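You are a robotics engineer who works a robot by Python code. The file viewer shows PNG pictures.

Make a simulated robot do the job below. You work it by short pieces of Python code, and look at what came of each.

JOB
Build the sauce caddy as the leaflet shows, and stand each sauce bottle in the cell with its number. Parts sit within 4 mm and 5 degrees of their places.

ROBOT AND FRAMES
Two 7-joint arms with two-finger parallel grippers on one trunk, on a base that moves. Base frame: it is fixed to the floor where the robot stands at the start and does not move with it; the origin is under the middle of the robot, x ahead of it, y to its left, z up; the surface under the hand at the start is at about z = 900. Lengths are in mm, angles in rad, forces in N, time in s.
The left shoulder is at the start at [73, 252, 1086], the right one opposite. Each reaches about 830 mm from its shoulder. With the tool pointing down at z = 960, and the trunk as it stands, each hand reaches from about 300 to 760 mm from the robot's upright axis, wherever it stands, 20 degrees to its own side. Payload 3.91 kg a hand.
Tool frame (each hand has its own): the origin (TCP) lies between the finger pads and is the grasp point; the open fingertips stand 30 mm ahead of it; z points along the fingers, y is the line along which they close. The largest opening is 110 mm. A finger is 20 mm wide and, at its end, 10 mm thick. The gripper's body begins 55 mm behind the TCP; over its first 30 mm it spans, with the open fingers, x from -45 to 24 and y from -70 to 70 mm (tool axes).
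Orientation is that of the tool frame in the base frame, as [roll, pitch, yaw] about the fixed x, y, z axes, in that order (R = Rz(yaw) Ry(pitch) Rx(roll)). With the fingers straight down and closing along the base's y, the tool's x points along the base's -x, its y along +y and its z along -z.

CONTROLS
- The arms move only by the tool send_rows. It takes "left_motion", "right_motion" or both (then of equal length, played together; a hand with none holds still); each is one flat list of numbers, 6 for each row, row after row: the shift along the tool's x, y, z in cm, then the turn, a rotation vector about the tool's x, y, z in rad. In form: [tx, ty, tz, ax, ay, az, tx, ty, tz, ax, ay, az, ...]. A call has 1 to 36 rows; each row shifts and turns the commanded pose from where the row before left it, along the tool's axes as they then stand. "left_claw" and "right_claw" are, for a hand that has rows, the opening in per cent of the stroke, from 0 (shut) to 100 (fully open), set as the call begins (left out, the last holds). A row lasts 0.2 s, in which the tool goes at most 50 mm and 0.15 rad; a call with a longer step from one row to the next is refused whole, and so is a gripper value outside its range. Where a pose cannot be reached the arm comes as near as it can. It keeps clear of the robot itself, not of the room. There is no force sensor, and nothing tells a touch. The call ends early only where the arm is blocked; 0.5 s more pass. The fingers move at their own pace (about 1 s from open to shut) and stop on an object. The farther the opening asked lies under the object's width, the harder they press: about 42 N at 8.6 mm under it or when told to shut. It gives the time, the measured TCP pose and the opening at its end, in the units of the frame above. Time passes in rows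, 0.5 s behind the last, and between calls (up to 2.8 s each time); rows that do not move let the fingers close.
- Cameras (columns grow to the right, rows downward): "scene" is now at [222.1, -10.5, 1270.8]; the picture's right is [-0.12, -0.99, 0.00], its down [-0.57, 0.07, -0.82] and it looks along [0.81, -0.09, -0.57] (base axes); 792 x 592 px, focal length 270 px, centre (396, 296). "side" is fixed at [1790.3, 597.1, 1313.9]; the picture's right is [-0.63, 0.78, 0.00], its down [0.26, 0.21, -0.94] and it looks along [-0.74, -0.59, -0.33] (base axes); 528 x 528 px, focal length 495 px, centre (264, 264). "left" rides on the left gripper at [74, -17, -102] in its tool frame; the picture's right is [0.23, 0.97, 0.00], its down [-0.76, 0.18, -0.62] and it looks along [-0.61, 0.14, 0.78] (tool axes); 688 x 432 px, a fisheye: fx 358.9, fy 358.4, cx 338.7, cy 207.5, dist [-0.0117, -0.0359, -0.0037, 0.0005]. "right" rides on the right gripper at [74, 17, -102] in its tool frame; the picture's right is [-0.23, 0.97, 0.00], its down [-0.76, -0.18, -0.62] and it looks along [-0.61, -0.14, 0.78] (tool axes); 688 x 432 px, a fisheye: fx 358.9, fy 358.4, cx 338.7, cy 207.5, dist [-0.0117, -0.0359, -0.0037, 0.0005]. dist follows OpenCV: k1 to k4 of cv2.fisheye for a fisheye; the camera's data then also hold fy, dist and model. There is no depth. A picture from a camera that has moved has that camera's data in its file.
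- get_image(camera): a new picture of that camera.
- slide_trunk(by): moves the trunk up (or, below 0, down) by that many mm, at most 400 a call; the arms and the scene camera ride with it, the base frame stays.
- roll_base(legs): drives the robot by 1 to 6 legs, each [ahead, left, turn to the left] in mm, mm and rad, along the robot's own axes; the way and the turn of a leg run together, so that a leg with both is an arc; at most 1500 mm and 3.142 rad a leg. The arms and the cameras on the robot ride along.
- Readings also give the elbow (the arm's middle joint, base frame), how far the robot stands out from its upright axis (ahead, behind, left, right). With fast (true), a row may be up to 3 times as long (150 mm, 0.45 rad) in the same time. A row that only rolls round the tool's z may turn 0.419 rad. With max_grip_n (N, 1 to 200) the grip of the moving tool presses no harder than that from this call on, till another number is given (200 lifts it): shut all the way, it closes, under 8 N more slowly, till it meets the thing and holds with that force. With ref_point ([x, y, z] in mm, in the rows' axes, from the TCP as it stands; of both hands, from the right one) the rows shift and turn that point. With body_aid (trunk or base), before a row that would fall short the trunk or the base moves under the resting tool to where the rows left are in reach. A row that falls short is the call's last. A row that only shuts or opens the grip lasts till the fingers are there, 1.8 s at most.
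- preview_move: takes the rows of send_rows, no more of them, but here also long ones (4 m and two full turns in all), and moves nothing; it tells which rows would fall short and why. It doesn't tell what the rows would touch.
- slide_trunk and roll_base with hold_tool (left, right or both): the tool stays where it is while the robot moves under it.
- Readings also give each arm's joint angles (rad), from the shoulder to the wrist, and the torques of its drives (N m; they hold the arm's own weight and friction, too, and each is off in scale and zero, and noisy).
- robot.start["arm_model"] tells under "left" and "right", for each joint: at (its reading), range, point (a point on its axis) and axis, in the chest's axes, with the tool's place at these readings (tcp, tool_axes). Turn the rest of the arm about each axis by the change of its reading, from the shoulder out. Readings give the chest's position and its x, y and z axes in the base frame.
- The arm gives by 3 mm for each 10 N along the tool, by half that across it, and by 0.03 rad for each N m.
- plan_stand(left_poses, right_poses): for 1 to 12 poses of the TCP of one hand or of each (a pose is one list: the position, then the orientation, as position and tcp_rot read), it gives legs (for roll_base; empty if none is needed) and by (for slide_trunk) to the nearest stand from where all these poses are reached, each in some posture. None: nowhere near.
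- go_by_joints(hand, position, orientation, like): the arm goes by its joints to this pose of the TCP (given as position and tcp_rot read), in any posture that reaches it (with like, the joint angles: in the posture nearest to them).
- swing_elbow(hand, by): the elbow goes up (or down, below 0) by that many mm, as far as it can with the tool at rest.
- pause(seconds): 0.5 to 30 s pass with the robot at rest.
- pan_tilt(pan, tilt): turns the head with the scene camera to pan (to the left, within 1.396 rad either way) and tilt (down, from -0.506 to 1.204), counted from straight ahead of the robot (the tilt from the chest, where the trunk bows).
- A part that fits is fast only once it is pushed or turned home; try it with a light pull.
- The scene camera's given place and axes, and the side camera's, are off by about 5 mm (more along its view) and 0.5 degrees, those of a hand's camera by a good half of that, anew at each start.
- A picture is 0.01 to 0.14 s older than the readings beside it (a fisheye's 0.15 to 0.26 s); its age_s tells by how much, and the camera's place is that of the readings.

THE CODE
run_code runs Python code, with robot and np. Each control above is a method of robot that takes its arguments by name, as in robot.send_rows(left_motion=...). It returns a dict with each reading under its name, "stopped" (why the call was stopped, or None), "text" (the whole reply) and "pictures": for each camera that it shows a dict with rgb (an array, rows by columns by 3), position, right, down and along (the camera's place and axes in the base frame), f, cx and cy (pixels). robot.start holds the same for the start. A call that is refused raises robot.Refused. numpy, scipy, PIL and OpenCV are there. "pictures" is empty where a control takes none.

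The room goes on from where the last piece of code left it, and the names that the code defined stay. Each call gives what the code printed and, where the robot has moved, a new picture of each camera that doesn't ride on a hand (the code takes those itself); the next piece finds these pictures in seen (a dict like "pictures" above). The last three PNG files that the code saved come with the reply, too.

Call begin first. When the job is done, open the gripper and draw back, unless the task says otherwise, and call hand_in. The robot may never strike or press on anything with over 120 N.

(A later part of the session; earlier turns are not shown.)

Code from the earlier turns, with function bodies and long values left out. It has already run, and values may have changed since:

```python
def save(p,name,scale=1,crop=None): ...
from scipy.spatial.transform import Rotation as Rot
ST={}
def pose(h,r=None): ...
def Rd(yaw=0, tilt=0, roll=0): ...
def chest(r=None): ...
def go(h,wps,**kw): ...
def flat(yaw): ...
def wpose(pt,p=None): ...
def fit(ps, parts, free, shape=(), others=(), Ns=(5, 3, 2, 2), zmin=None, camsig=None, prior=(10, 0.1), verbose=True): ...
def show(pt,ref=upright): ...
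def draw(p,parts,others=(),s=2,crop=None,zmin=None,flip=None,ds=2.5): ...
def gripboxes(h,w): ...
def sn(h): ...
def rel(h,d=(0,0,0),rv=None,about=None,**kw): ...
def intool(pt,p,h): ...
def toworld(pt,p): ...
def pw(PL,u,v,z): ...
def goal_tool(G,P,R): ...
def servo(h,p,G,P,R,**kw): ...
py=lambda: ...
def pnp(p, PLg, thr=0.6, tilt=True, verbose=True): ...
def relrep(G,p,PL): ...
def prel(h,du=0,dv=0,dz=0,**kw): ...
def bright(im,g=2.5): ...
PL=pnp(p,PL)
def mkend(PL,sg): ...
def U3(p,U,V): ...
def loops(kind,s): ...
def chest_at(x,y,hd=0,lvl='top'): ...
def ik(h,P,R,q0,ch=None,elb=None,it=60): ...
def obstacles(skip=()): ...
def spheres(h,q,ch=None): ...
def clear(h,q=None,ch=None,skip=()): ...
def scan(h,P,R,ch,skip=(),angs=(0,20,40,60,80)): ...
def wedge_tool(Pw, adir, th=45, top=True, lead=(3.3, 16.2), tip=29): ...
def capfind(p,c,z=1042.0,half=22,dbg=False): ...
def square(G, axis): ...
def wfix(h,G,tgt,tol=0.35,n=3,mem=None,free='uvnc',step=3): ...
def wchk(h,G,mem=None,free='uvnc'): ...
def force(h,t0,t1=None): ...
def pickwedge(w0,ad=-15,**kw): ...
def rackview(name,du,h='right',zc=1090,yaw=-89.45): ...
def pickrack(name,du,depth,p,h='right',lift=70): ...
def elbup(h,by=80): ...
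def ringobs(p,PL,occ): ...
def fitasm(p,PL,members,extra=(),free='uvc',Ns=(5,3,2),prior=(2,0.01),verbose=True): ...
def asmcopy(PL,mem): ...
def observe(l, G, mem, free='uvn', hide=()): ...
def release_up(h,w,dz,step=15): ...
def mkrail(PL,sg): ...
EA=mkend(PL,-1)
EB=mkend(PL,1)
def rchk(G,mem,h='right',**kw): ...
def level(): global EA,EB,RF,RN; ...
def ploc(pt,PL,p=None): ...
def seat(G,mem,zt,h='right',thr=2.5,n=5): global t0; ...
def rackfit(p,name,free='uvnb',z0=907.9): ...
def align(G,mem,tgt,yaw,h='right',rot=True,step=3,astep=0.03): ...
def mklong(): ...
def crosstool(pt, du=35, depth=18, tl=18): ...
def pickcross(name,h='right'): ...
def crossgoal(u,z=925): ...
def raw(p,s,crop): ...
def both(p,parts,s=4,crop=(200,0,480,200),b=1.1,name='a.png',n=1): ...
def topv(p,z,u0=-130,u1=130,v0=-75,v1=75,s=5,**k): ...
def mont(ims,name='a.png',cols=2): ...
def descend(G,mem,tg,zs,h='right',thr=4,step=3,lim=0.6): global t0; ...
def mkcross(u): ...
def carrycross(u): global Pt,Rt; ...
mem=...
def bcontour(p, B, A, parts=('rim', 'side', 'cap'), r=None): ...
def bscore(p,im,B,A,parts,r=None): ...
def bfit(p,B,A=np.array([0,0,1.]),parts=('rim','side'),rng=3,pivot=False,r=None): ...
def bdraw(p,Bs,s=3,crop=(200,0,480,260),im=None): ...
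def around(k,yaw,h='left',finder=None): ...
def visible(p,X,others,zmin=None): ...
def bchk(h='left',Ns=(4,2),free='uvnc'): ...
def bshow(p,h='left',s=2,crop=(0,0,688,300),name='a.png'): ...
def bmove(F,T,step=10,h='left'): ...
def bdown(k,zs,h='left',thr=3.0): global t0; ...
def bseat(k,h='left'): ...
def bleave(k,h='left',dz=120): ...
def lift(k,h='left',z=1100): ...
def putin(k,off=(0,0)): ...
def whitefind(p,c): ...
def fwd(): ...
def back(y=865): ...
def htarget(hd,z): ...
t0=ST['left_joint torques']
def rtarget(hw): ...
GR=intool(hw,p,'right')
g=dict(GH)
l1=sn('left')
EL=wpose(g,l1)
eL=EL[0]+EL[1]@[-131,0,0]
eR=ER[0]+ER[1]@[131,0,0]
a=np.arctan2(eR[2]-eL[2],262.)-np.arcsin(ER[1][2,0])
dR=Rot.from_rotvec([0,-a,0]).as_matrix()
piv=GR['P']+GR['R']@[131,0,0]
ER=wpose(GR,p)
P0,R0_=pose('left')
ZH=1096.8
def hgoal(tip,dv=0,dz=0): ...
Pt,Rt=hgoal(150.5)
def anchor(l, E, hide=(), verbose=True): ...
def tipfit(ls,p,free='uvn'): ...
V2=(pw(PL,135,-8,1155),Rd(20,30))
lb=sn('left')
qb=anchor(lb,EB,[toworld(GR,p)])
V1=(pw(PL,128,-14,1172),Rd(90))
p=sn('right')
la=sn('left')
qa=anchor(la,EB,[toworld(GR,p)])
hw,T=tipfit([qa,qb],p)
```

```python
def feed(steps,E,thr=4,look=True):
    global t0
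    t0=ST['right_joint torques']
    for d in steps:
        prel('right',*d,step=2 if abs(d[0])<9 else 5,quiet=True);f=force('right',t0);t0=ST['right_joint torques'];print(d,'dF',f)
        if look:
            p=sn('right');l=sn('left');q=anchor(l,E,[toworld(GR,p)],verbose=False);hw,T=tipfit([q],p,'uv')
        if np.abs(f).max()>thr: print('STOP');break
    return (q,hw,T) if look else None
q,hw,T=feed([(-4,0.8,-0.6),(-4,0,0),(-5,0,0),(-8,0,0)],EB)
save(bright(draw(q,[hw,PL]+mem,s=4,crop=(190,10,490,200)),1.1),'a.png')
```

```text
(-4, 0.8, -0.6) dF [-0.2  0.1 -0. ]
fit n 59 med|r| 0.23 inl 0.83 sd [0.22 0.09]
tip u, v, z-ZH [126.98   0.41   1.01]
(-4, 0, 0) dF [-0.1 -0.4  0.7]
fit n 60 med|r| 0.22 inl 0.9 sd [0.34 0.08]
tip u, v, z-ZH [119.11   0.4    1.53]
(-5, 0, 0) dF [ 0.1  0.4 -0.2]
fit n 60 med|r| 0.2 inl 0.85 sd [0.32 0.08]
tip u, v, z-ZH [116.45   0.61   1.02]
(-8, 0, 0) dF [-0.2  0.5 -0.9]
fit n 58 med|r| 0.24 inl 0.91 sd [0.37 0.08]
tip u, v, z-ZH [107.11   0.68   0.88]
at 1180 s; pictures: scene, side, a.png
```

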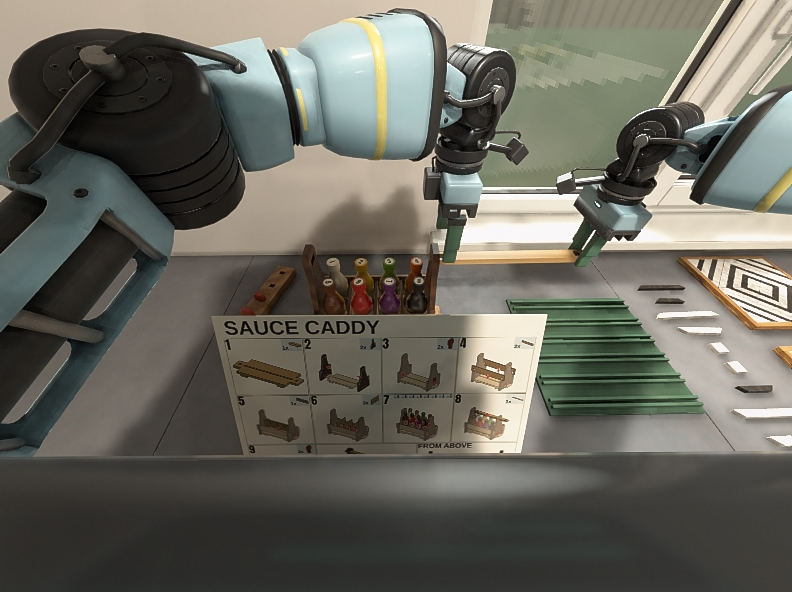

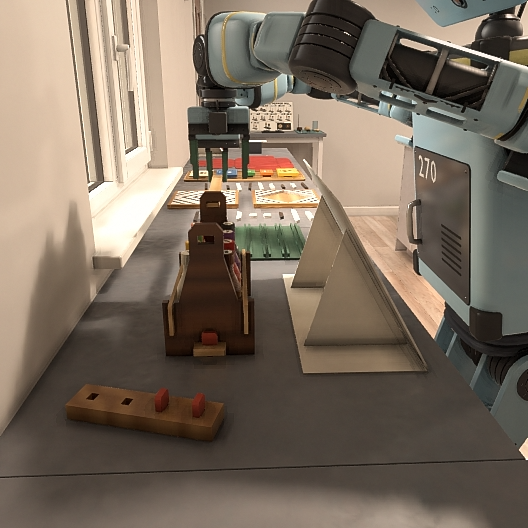

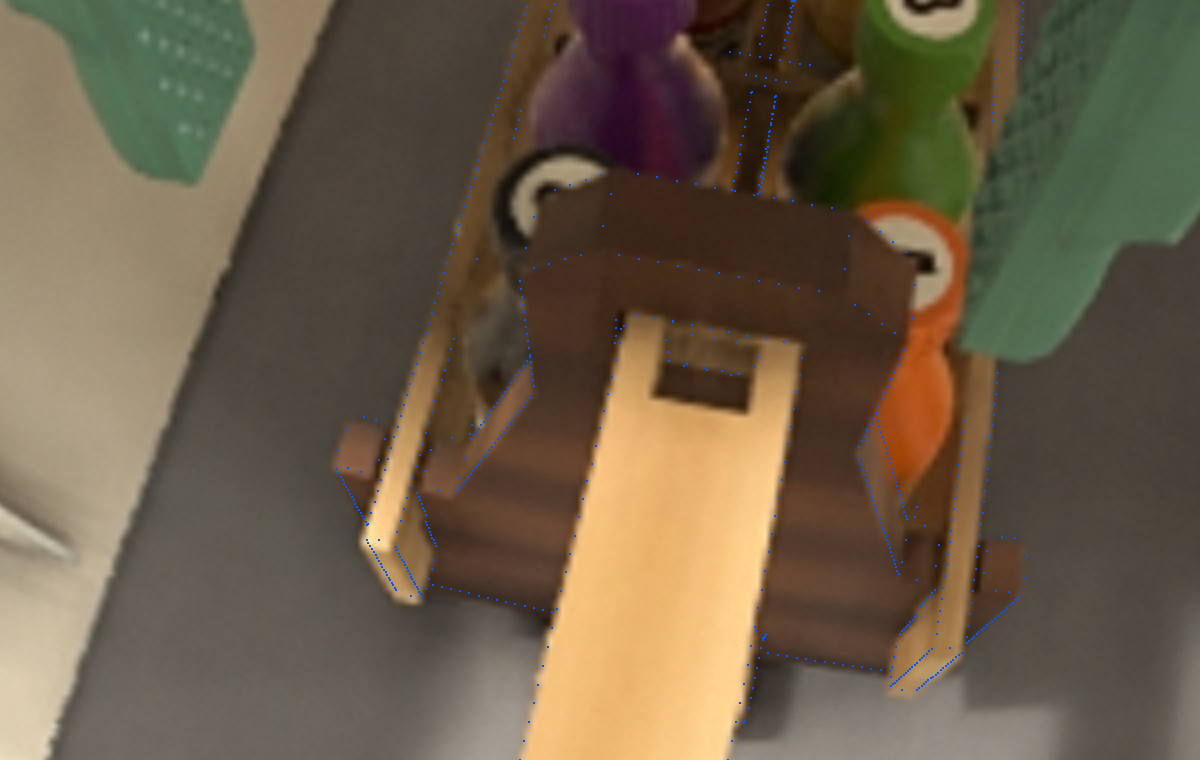

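```python
go('left',[(pw(PL,60,-14,1180),Rd(90)),(pw(PL,10,-14,1178),Rd(90))],step=20,quiet=True);print(clear('left'))
feed([(-25,-0.6,-0.5),(-30,0,0),(-30,0,0)],EB,look=False)
def anchor0(l,hide=()):
    PLl,ml=asmcopy(PL,mem);fitasm(l,PLl,ml,list(hide),free='uvnabc',Ns=(6,3,2),prior=(2,0.004),verbose=False)
    dR=PL['R']@PLl['R'].T;t=PL['P']-dR@PLl['P'];q=dict(l);q['position']=dR@np.array(l['position'])+t
    for k in('right','down','along'): q[k]=dR@np.array(l[k])
    q['tools']=dict(l['tools']);P,R=l['tools'][l['name']];q['tools'][l['name']]=(dR@P+t,dR@R);return q
def linefit(ls,p):
    hw=toworld(GR,p);hw['sel']=lambda X: abs(X[:,0])<143
    fit(ls,[hw],['uvnbc'],others=[PL]+mem,Ns=(5,3,2),prior=(2,0.006))
    c=PL['R'].T@(hw['P']-PL['P'])+[0,0,919-ZH];a=PL['R'].T@hw['R'][:,0]
    at=lambda u: (c+a*(u-c[0])/a[0])[1:].round(2)
    print('centre u %.2f tip %.2f | (v,z) at right hole'%(c[0],c[0]-150.8),at(119.5),'tip',at(c[0]-150.8),'left hole',at(-119.5));return hw,c,a
la=sn('left')
go('left',[(pw(PL,45,-8,1175),Rd(10,25)),(pw(PL,50,-8,1158),Rd(0,30))],step=15,quiet=True);print(clear('left'))
lb=sn('left');p=sn('right');hw=toworld(GR,p)
qa=anchor0(la,[hw]);qb=anchor(lb,EB,[hw]);hw,c,a=linefit([qa,qb],p)
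mont([bright(draw(q,[hw,PL]+mem,s=3,crop=(110,0,570,200)),1.1) for q in (qa,qb)],'a.png',1)
```

```text
{'upper': (134, 20), 'fore': (175, 20), 'hand': (130, 20), 'cam': (142, 30)}
(-25, -0.6, -0.5) dF [-0.1  0.3  0.5]
(-30, 0, 0) dF [ 0.1  0.5 -0.3]
(-30, 0, 0) dF [-0.3 -0.8 -0.6]
{'upper': (139, 20), 'fore': (122, 20), 'hand': (81, 30), 'cam': (47, 20)}
asm shift [-1.78  1.48 -0.28] panel top shift uvz [ 0.79 -0.21  0.17] [0.56 0.5  0.34]
fit n 280 med|r| 0.23 inl 0.88 sd [0.3  0.39 0.37 0.3  0.31]
centre u 174.10 tip 23.30 | (v,z) at right hole [ 1.22 -1.06] tip [-0.05 -0.34] left hole [-1.93  0.72]
at 1192 s; pictures: scene, side, a.png
```

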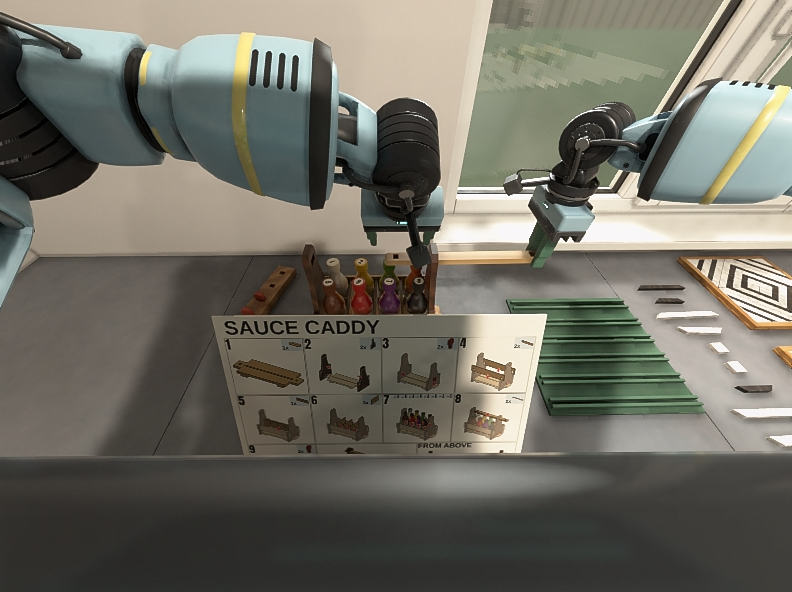

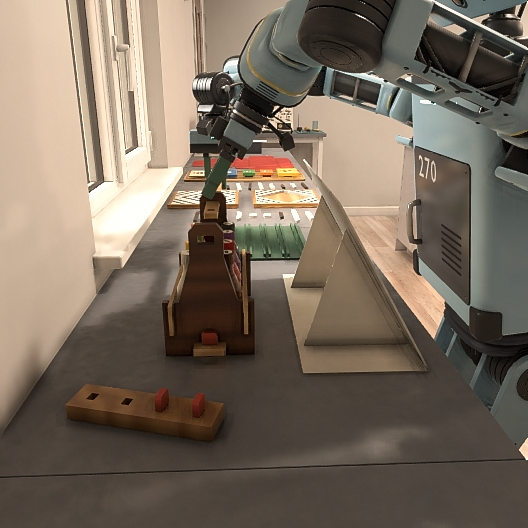

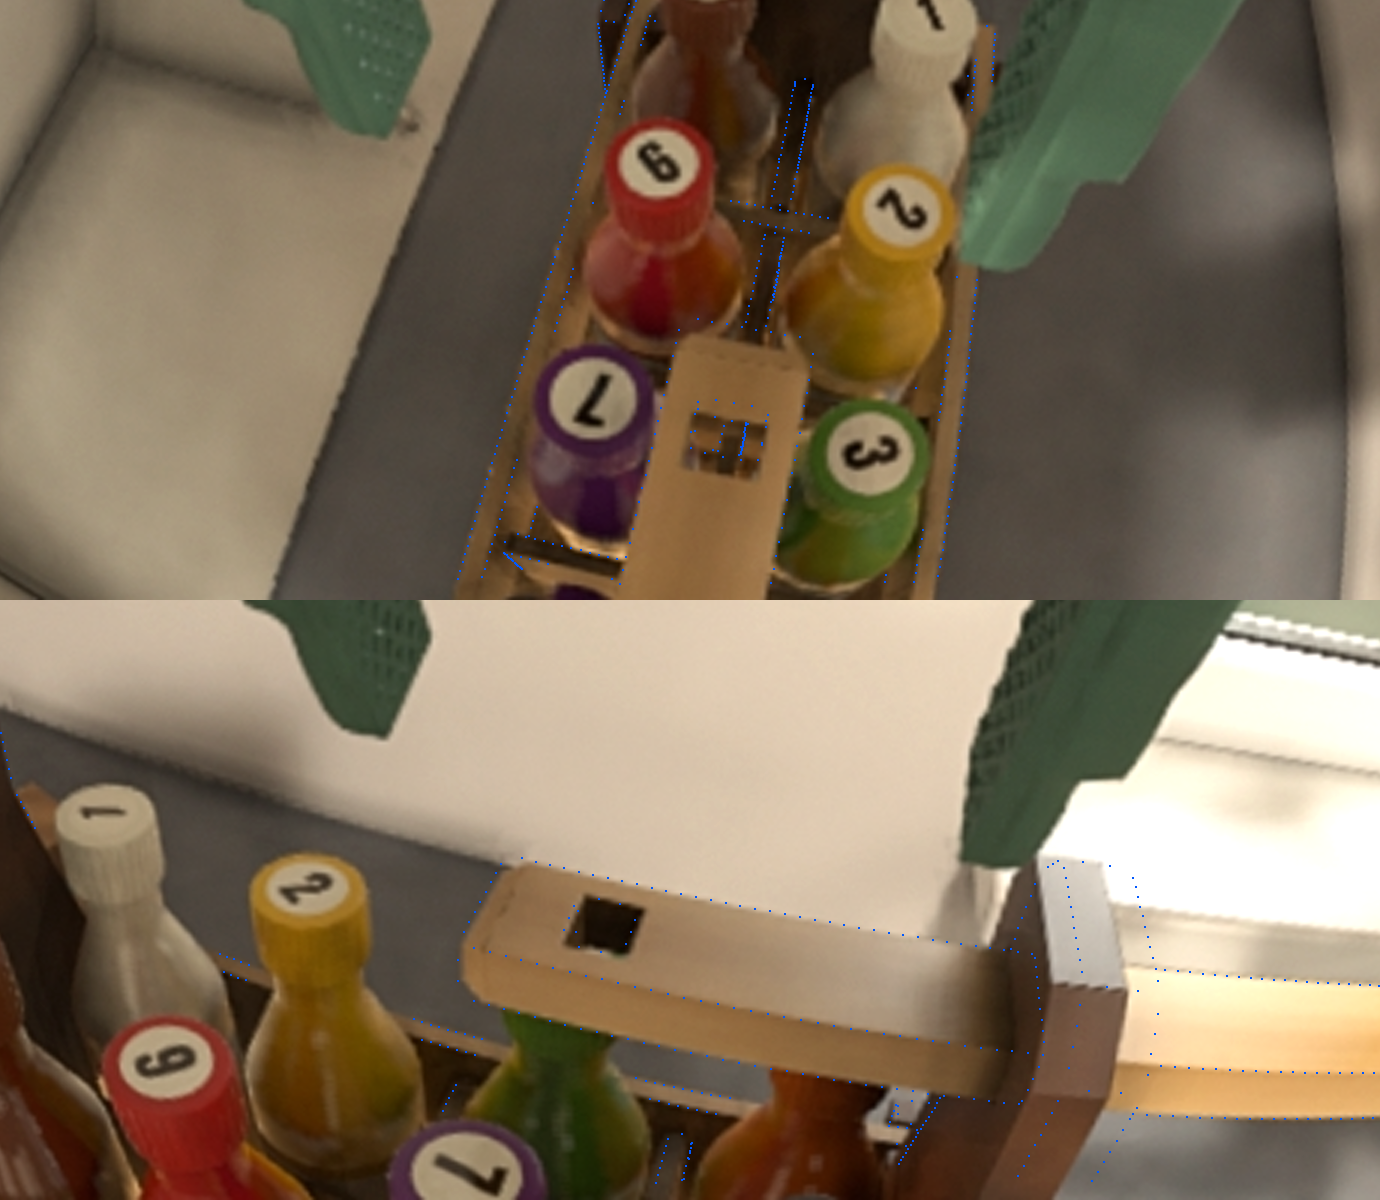

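```python
def leaned(E,deg,du=0):
    # top toward +u for deg>0, pivot at the foot
    e=dict(E);dR=Rot.from_rotvec(PL['R'][:,1]*np.radians(deg)).as_matrix();e['R']=dR@E['R'];e['P']=E['P']+PL['R'][:,0]*du;return e
def panelrep(e,name=''):
    f=lambda z: PL['R'].T@(e['P']+e['R']@[0,z,0]-PL['P'])
    print(name,'foot',f(0).round(2),'hole',f(196.8).round(2),'lean %.2f'%np.degrees(np.arctan2(f(196.8)[0]-f(0)[0],196.8)))
eb=leaned(EB,-1.2);_m=mem;mem=[m if m is not EB else eb for m in _m]
qb=anchor0(lb,[hw]);qa=anchor0(la,[hw])
fit([qb],[eb],['na'],others=[PL,hw]+[m for m in mem if m is not eb],Ns=(6,3,2),prior=(0.7,0.02));panelrep(eb,'right')
hw,c,a=linefit([qa,qb],p)
mont([bright(draw(qb,[hw,PL]+mem,s=2,crop=(0,0,688,300)),1.3),bright(draw(qa,[hw,PL]+mem,s=2,crop=(0,0,688,300)),1.3)],'a.png',1);mem=_m
```

```text
fit n 91 med|r| 0.3 inl 0.82 sd [0.4 0.2]
right foot [120.17   0.   -18.99] hole [115.5    0.   177.76] lean -1.36
fit n 281 med|r| 0.25 inl 0.86 sd [0.29 0.39 0.37 0.3  0.31]
centre u 173.98 tip 23.18 | (v,z) at right hole [ 1.56 -1.19] tip [-0.17 -0.07] left hole [-2.75  1.59]
at 1192 s; pictures: a.png
```

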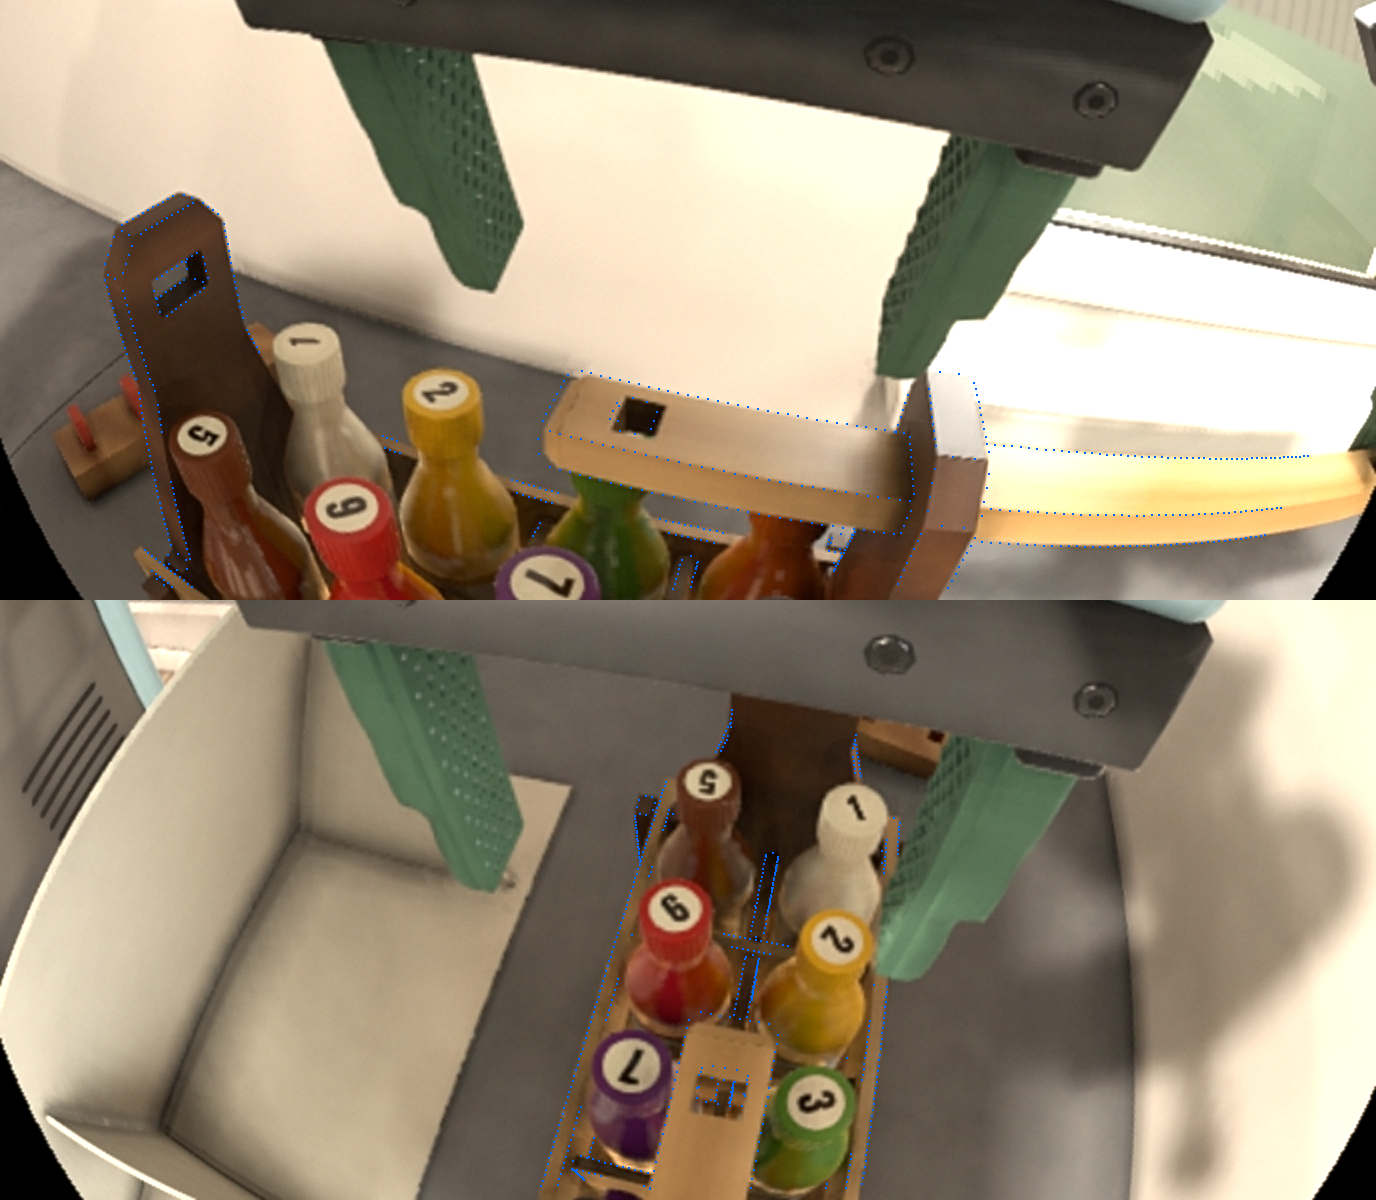

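```python
V2=(pw(PL,-85,-8,1160),Rd(-12,30));go('left',[(pw(PL,40,-8,1175),Rd(0,30)),(V2[0]+[0,0,15],V2[1]),V2],step=20,quiet=True);print(clear('left'))
feed([(-30,-0.6,0.2),(-30,0,0),(-30,0,0),(-30,0,0)],EB,look=False)
lb=sn('left')
V1=(pw(PL,-115,-14,1174),Rd(90));go('left',[(V1[0]+[0,0,8],V1[1]),V1],step=15,quiet=True);print(clear('left'))
la=sn('left');p=sn('right');hw=toworld(GR,p)
_m=mem;mem=[m for m in _m if m is not EB]
qa=anchor(la,EA,[hw,eb]);qb=anchor(lb,EA,[hw,eb])
for ls in ([qa],[qb],[qa,qb]): hw,T=tipfit(ls,p)
mont([bright(draw(q,[hw,PL]+mem,s=3,crop=(140,0,540,220)),1.3) for q in (qa,qb)],'a.png',1);mem=_m
save(bright(draw(p,[GR,PL]+mem,s=2,crop=(100,0,580,260)),1.2),'b.png')
```

```text
{'upper': (181, 20), 'fore': (116, 20), 'hand': (73, 30), 'cam': (46, 20)}
(-30, -0.6, 0.2) dF [ 0.3 -0.4  0.1]
(-30, 0, 0) dF [-0.2 -0.2 -0.2]
(-30, 0, 0) dF [-0.5 -0.3 -1. ]
(-30, 0, 0) dF [0.1 0.8 0. ]
{'upper': (170, 20), 'fore': (172, 20), 'hand': (92, 30), 'cam': (160, 30)}
asm shift [-0.4   1.09 -0.41] panel top shift uvz [-0.1  -0.01 -0.24] [0.12 0.5  0.25]
asm shift [ 0.03  1.48 -1.54] panel top shift uvz [ 0.03 -0.1   0.1 ] [0.48 0.41 0.11]
fit n 42 med|r| 0.26 inl 0.74 sd [0.44 0.12 1.31]
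tip u, v, z-ZH [-97.72  -0.13   0.82]
fit n 109 med|r| 0.22 inl 0.88 sd [0.22 0.77 0.75]
tip u, v, z-ZH [-94.32   0.86  -1.61]
fit n 152 med|r| 0.24 inl 0.78 sd [0.2  0.12 0.15]
tip u, v, z-ZH [-94.76  -0.17  -0.56]
at 1206 s; pictures: scene, side, a.png, b.png
```

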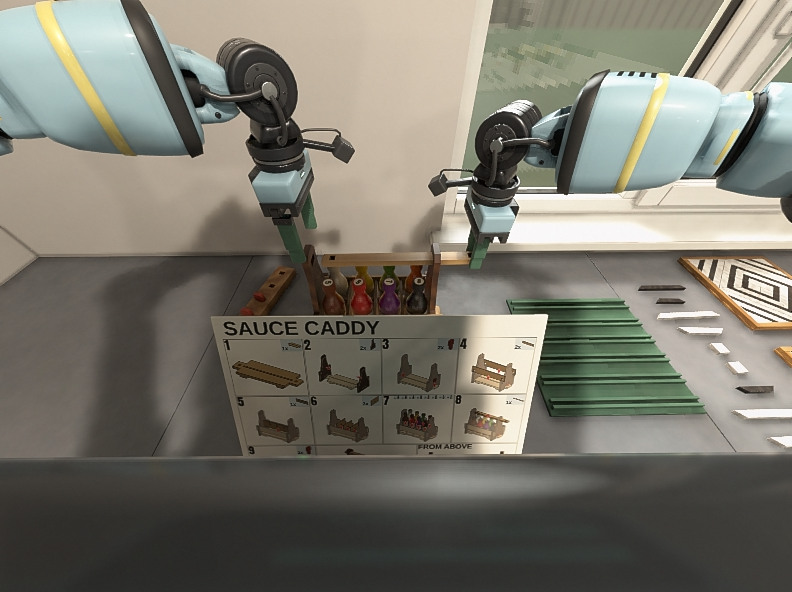

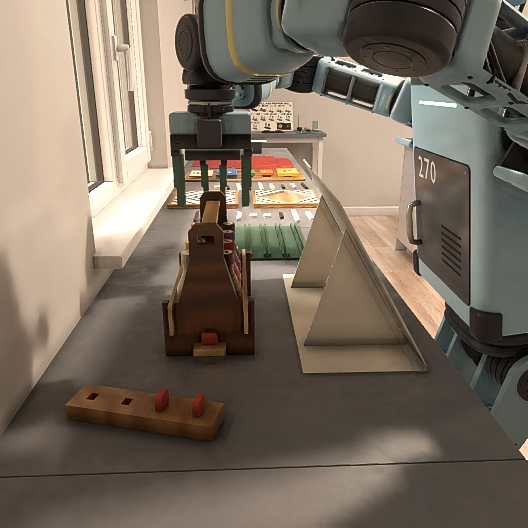

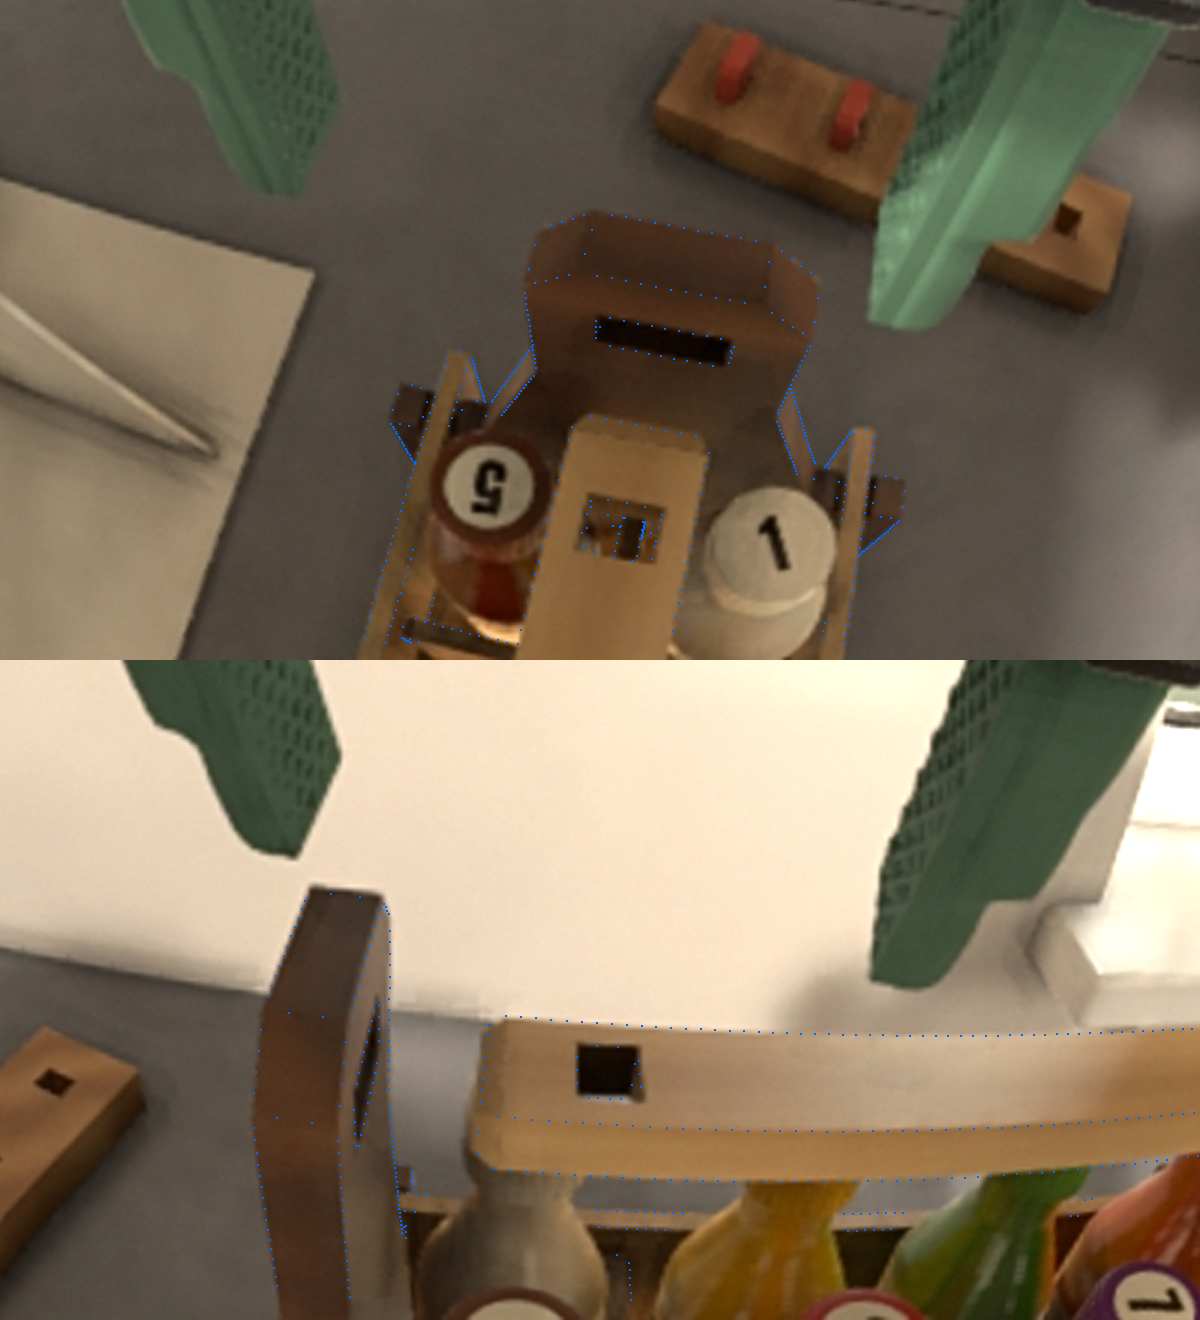

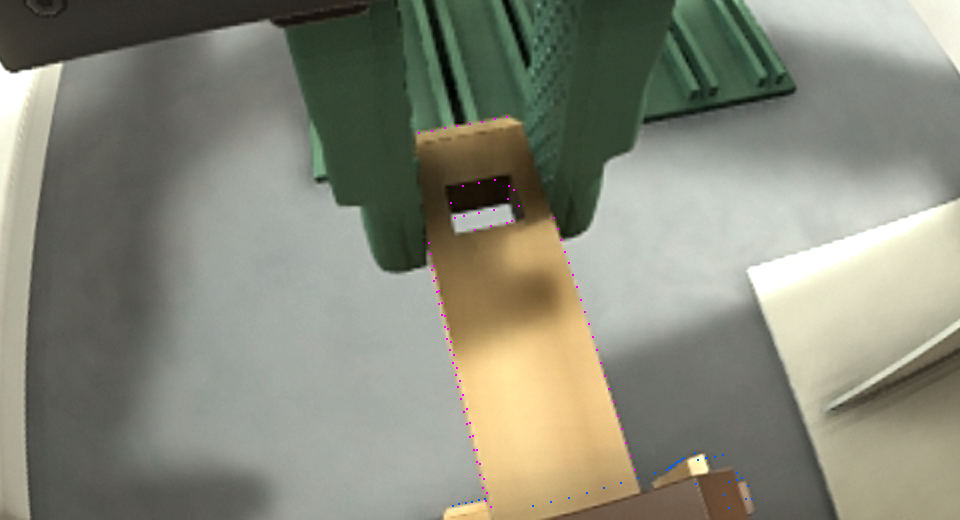

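```python
_m=mem;mem=[m for m in _m if m is not EB]
t0=ST['right_joint torques']
for d in [(-13,0.2,0.5),(-4,0,0),(-4,0,0),(-5,0,0),(-8,0,0)]:
    prel('right',*d,step=2 if abs(d[0])<9 else 4,quiet=True);f=force('right',t0);t0=ST['right_joint torques'];print(d,'dF',f)
    p=sn('right');l=sn('left');hw=toworld(GR,p)
    q=anchor(l,EA,[hw,eb]);hw,T=tipfit([q],p,'uv')
    if np.abs(f).max()>3: print('STOP');break
save(bright(draw(q,[hw,PL]+mem,s=4,crop=(190,0,490,200)),1.3),'a.png');mem=_m
```

```text
(-13, 0.2, 0.5) dF [-0.4 -1.  -4.4]
asm shift [-0.64  1.32 -0.33] panel top shift uvz [-0.05 -0.02 -0.14] [0.12 0.49 0.25]
fit n 47 med|r| 0.33 inl 0.87 sd [0.38 0.11]
tip u, v, z-ZH [-110.78    0.07   -0.41]
STOP
at 1208 s; pictures: scene, side, a.png
```

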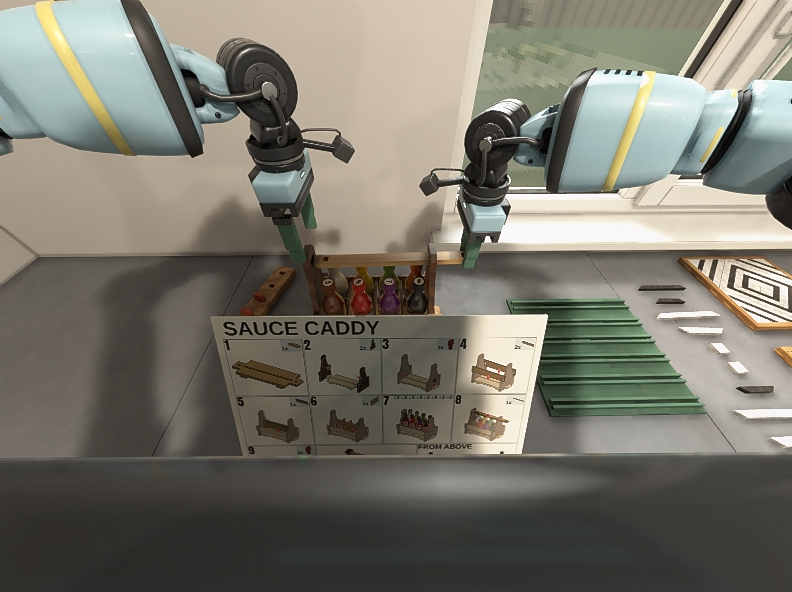

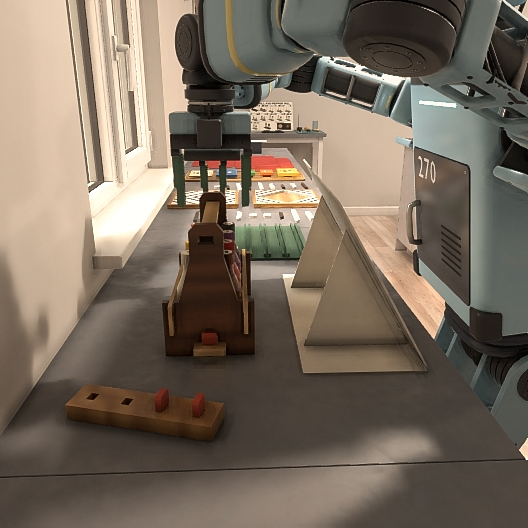

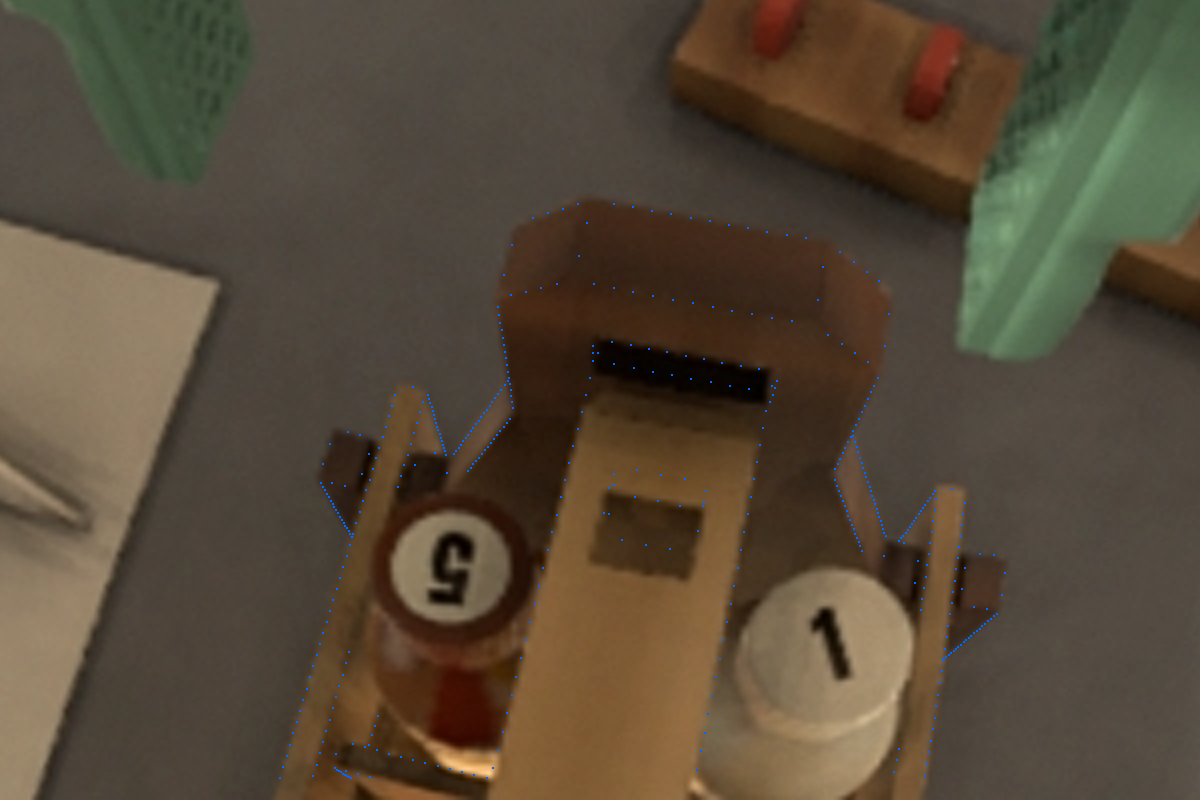

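```python
t0=ST['right_joint torques']
rel('right',[0,0,-2.2],rv=PL['R'][:,1]*0.35,step=1.2,quiet=True);print('dF',force('right',t0))
la=sn('left')
V2=(pw(PL,-85,-8,1160),Rd(-5,30));go('left',[(V2[0]+[0,0,15],V2[1]),V2],step=15,quiet=True)
lb=sn('left');p=sn('right')
def tipfit(ls,p,free='uvn',du=2.3):
    hw=toworld(GR,p);hw['P']=hw['P']+PL['R'][:,0]*du;hw['sel']=lambda X: (X[:,0]<-60)&(X[:,0]>-143)
    fit(ls,[hw],[free],others=[PL]+mem,Ns=(4,3,2),prior=(2,0.003))
    T=PL['R'].T@(hw['P']+hw['R']@[-150.8,0,0]-PL['P'])+[0,0,919-ZH];print('tip u, v, z-ZH',T.round(2));return hw,T
hw=toworld(GR,p);_m=mem;mem=[m for m in _m if m is not EB]
qa=anchor(la,EA,[hw,eb]);qb=anchor(lb,EA,[hw,eb])
for ls in ([qa],[qb],[qa,qb]): hw,T=tipfit(ls,p)
mont([bright(draw(q,[hw,PL]+mem,s=3,crop=(140,0,540,220)),1.3) for q in (qa,qb)],'a.png',1);mem=_m
save(bright(draw(p,[GR,PL]+mem,s=2,crop=(100,0,580,260)),1.2),'b.png')
```

```text
dF [0.8 1.7 2.1]
asm shift [-0.59  1.37 -0.42] panel top shift uvz [-0.05 -0.02 -0.15] [0.12 0.49 0.24]
asm shift [-0.14  2.02 -0.31] panel top shift uvz [ 0.07 -0.17  0.09] [0.45 0.4  0.18]
fit n 54 med|r| 0.19 inl 0.85 sd [0.4  0.11 1.2 ]
tip u, v, z-ZH [-108.15    0.39   -0.41]
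fit n 93 med|r| 0.2 inl 0.89 sd [0.23 0.69 0.67]
tip u, v, z-ZH [-108.9     0.99   -2.78]
fit n 147 med|r| 0.22 inl 0.88 sd [0.17 0.1  0.14]
tip u, v, z-ZH [-108.74    0.34   -2.14]
at 1215 s; pictures: scene, side, a.png, b.png
```

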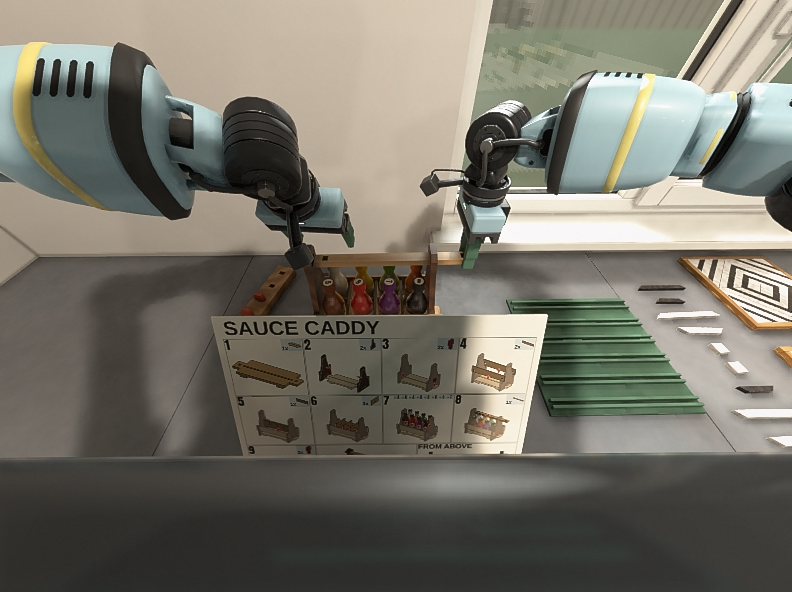

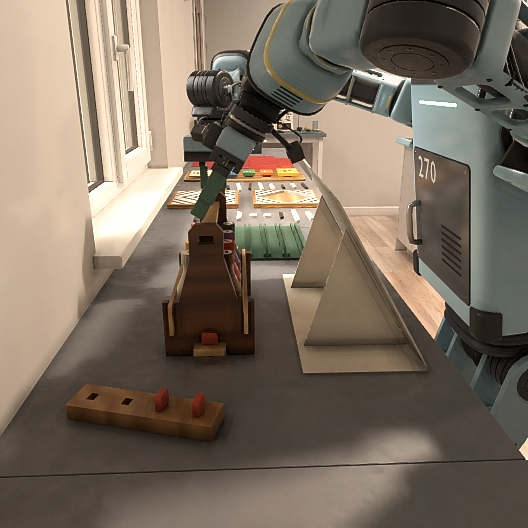

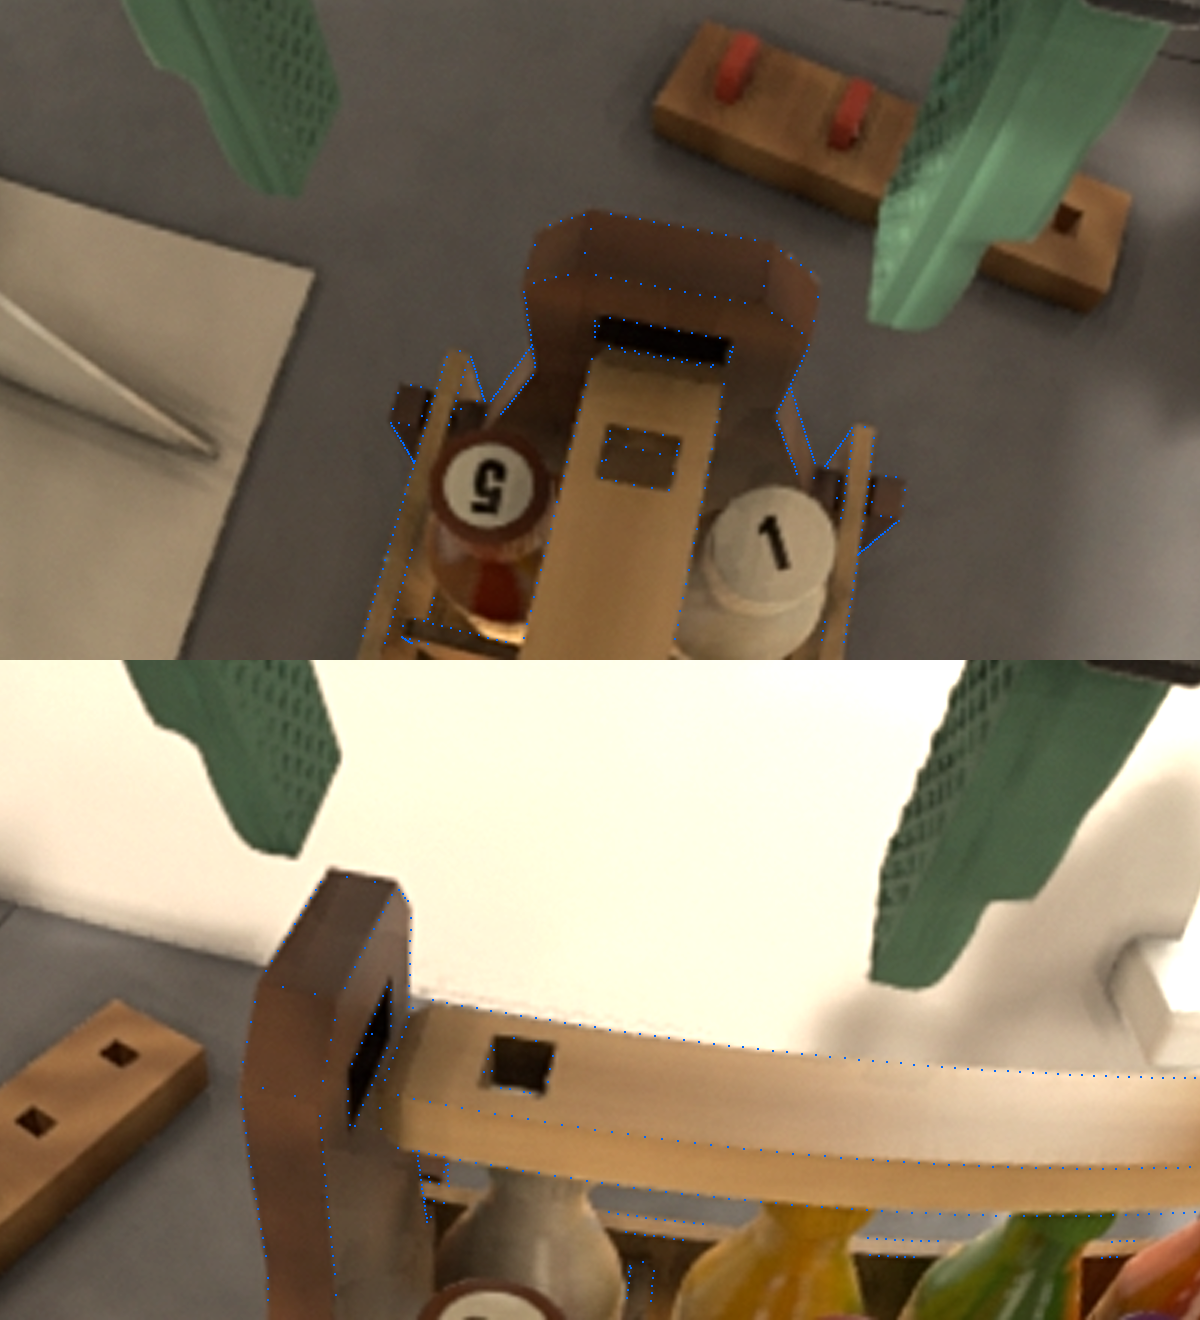

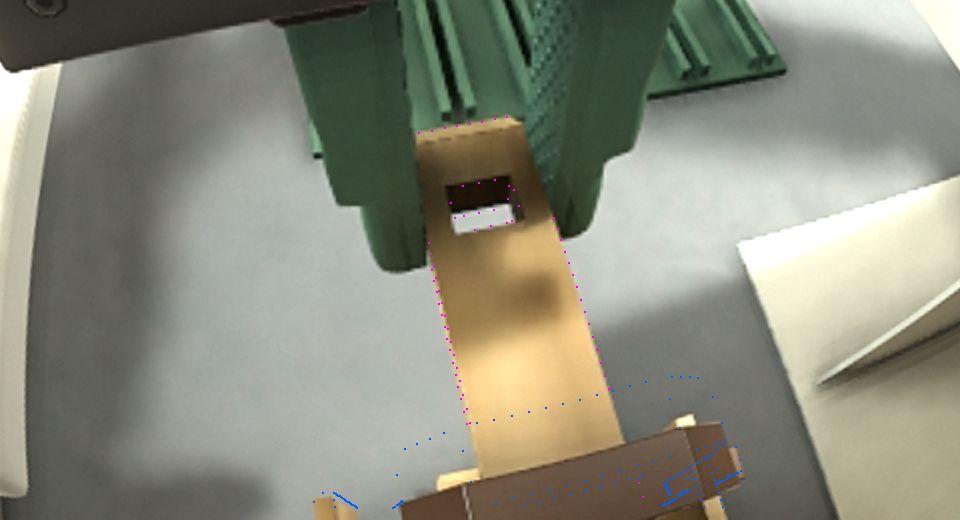

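```python
def rview(p,lean=-1.9):
    global mem
    e=leaned(EB,lean);_m=mem;mem=[m for m in _m if m is not EB];hw=toworld(GR,p)
    q=anchor0(p,[hw,e]);mem=_m
    fit([q],[e],['uvna'],others=[PL,GR]+[m for m in mem if m is not EB],Ns=(8,4,2),prior=(0.7,0.02));panelrep(e,'right')
    P,R=wpose(GR,q);c=PL['R'].T@(P-PL['P'])+[0,0,919-ZH];a=PL['R'].T@R[:,0];print('handle centre',c.round(2),'axis',a.round(4),'at hole',(c+a*(119.5-c[0])).round(2),'cam shift',(q['position']-p['position']).round(2))
    return q,e
q,eb=rview(p)
fit([qb],[eb2:=leaned(EB,-1.9)],['na'],others=[PL,hw]+[m for m in mem if m is not EB],Ns=(6,3,2),prior=(0.7,0.02));panelrep(eb2,'right (left cam)')
mont([bright(draw(q,[GR,PL,eb]+[m for m in mem if m is not EB],s=3,crop=(150,0,550,130)),1.2),bright(draw(qb,[hw,PL,eb2]+[m for m in mem if m is not EB],s=2,crop=(0,0,688,260)),1.2)],'a.png',1)
```

```text
fit n 45 med|r| 0.17 inl 0.89 sd [0.22 0.54 0.38 0.18]
right foot [119.82   0.12 -19.69] hole [114.24   0.12 177.03] lean -1.62
handle centre [41.96 -0.19 -0.88] axis [ 1.    0.   -0.01] at hole [119.5    0.03  -1.43] cam shift [-0.69 -3.07 -1.8 ]
fit n 42 med|r| 0.17 inl 0.93 sd [0.68 0.34]
right (left cam) foot [119.54   0.   -19.  ] hole [114.82   0.   177.74] lean -1.37
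at 1215 s; pictures: a.png
```

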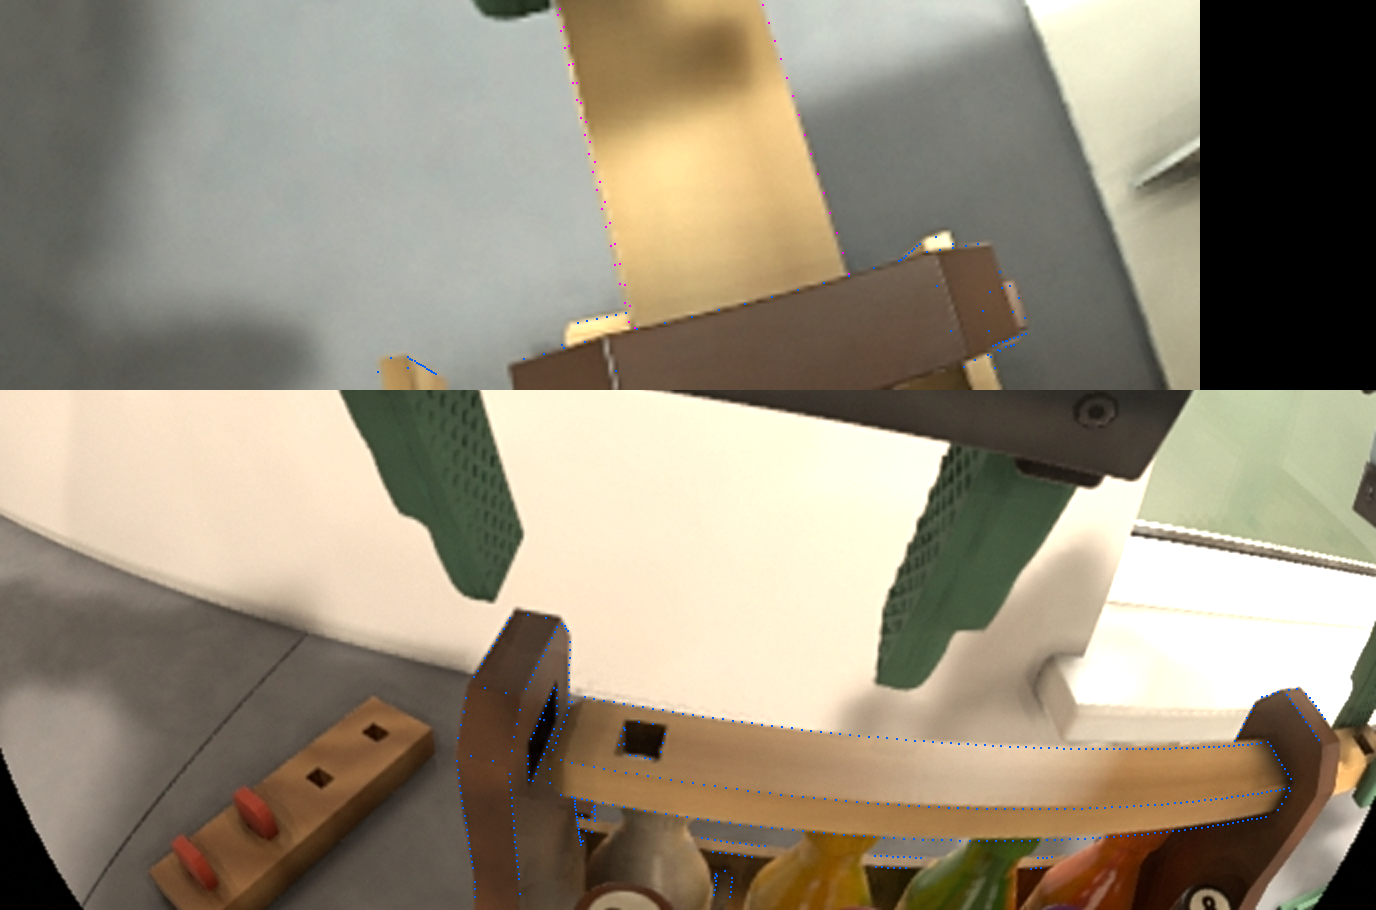

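```python
V3=(pw(PL,-30,-8,1165),Rd(-20,30));go('left',[V3],step=15,quiet=True);print(clear('left'))
lc=sn('left');p=sn('right')
def zline(l,p,lean=-1.45):
    global mem
    e=leaned(EB,lean);_m=mem;mem=[m if m is not EB else e for m in _m];hw=toworld(GR,p);hw['P']=hw['P']+PL['R'][:,0]*2.3
    q=anchor0(l,[hw]);ea=dict(EA);out=[]
    for x in (ea,e):
        x['sel']=lambda X: X[:,1]>160;fit([q],[x],['vn'],others=[PL,hw]+[m for m in mem if m['kind']!='end'],Ns=(4,2),prior=(1,0.02),verbose=False);out.append(x['P'][2]-900)
    c=PL['R'].T@(hw['P']-PL['P']);hw['P']=hw['P']-PL['R'][:,1]*(c[1]-0.15);hw['R']=flat(py());hw['sel']=lambda X: abs(X[:,0])<143
    fit([q],[hw],['unb'],others=[PL]+mem,Ns=(5,3,2),prior=(2,0.01));mem=_m
    c=PL['R'].T@(hw['P']-PL['P'])+[0,0,919-ZH];a=PL['R'].T@hw['R'][:,0];z=lambda u:(c+a*(u-c[0]))[2]
    print('panel dz',np.round(out,2),'| centre u %.2f handle z at left hole %.2f right hole %.2f'%(c[0],z(-119.5),z(115)));return q,hw,ea,e
for l in (lb,lc): q,hw,ea,e=zline(l,p)
mont([bright(draw(q,[hw,ea,e],others=[PL],s=2,crop=(0,0,688,260)),1.2),bright(raw(q,6,(50,10,280,150)),1.3)],'a.png',1)
```

```text
{'upper': (166, 20), 'fore': (125, 20), 'hand': (84, 30), 'cam': (53, 20)}
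fit n 219 med|r| 0.22 inl 0.93 sd [0.22 0.09 0.12]
panel dz [ 0.01 -0.08] | centre u 42.01 handle z at left hole -2.54 right hole 0.32
fit n 260 med|r| 0.19 inl 0.95 sd [0.19 0.07 0.09]
panel dz [-0.01 -0.03] | centre u 42.28 handle z at left hole -2.34 right hole 0.16
at 1217 s; pictures: scene, side, a.png
```

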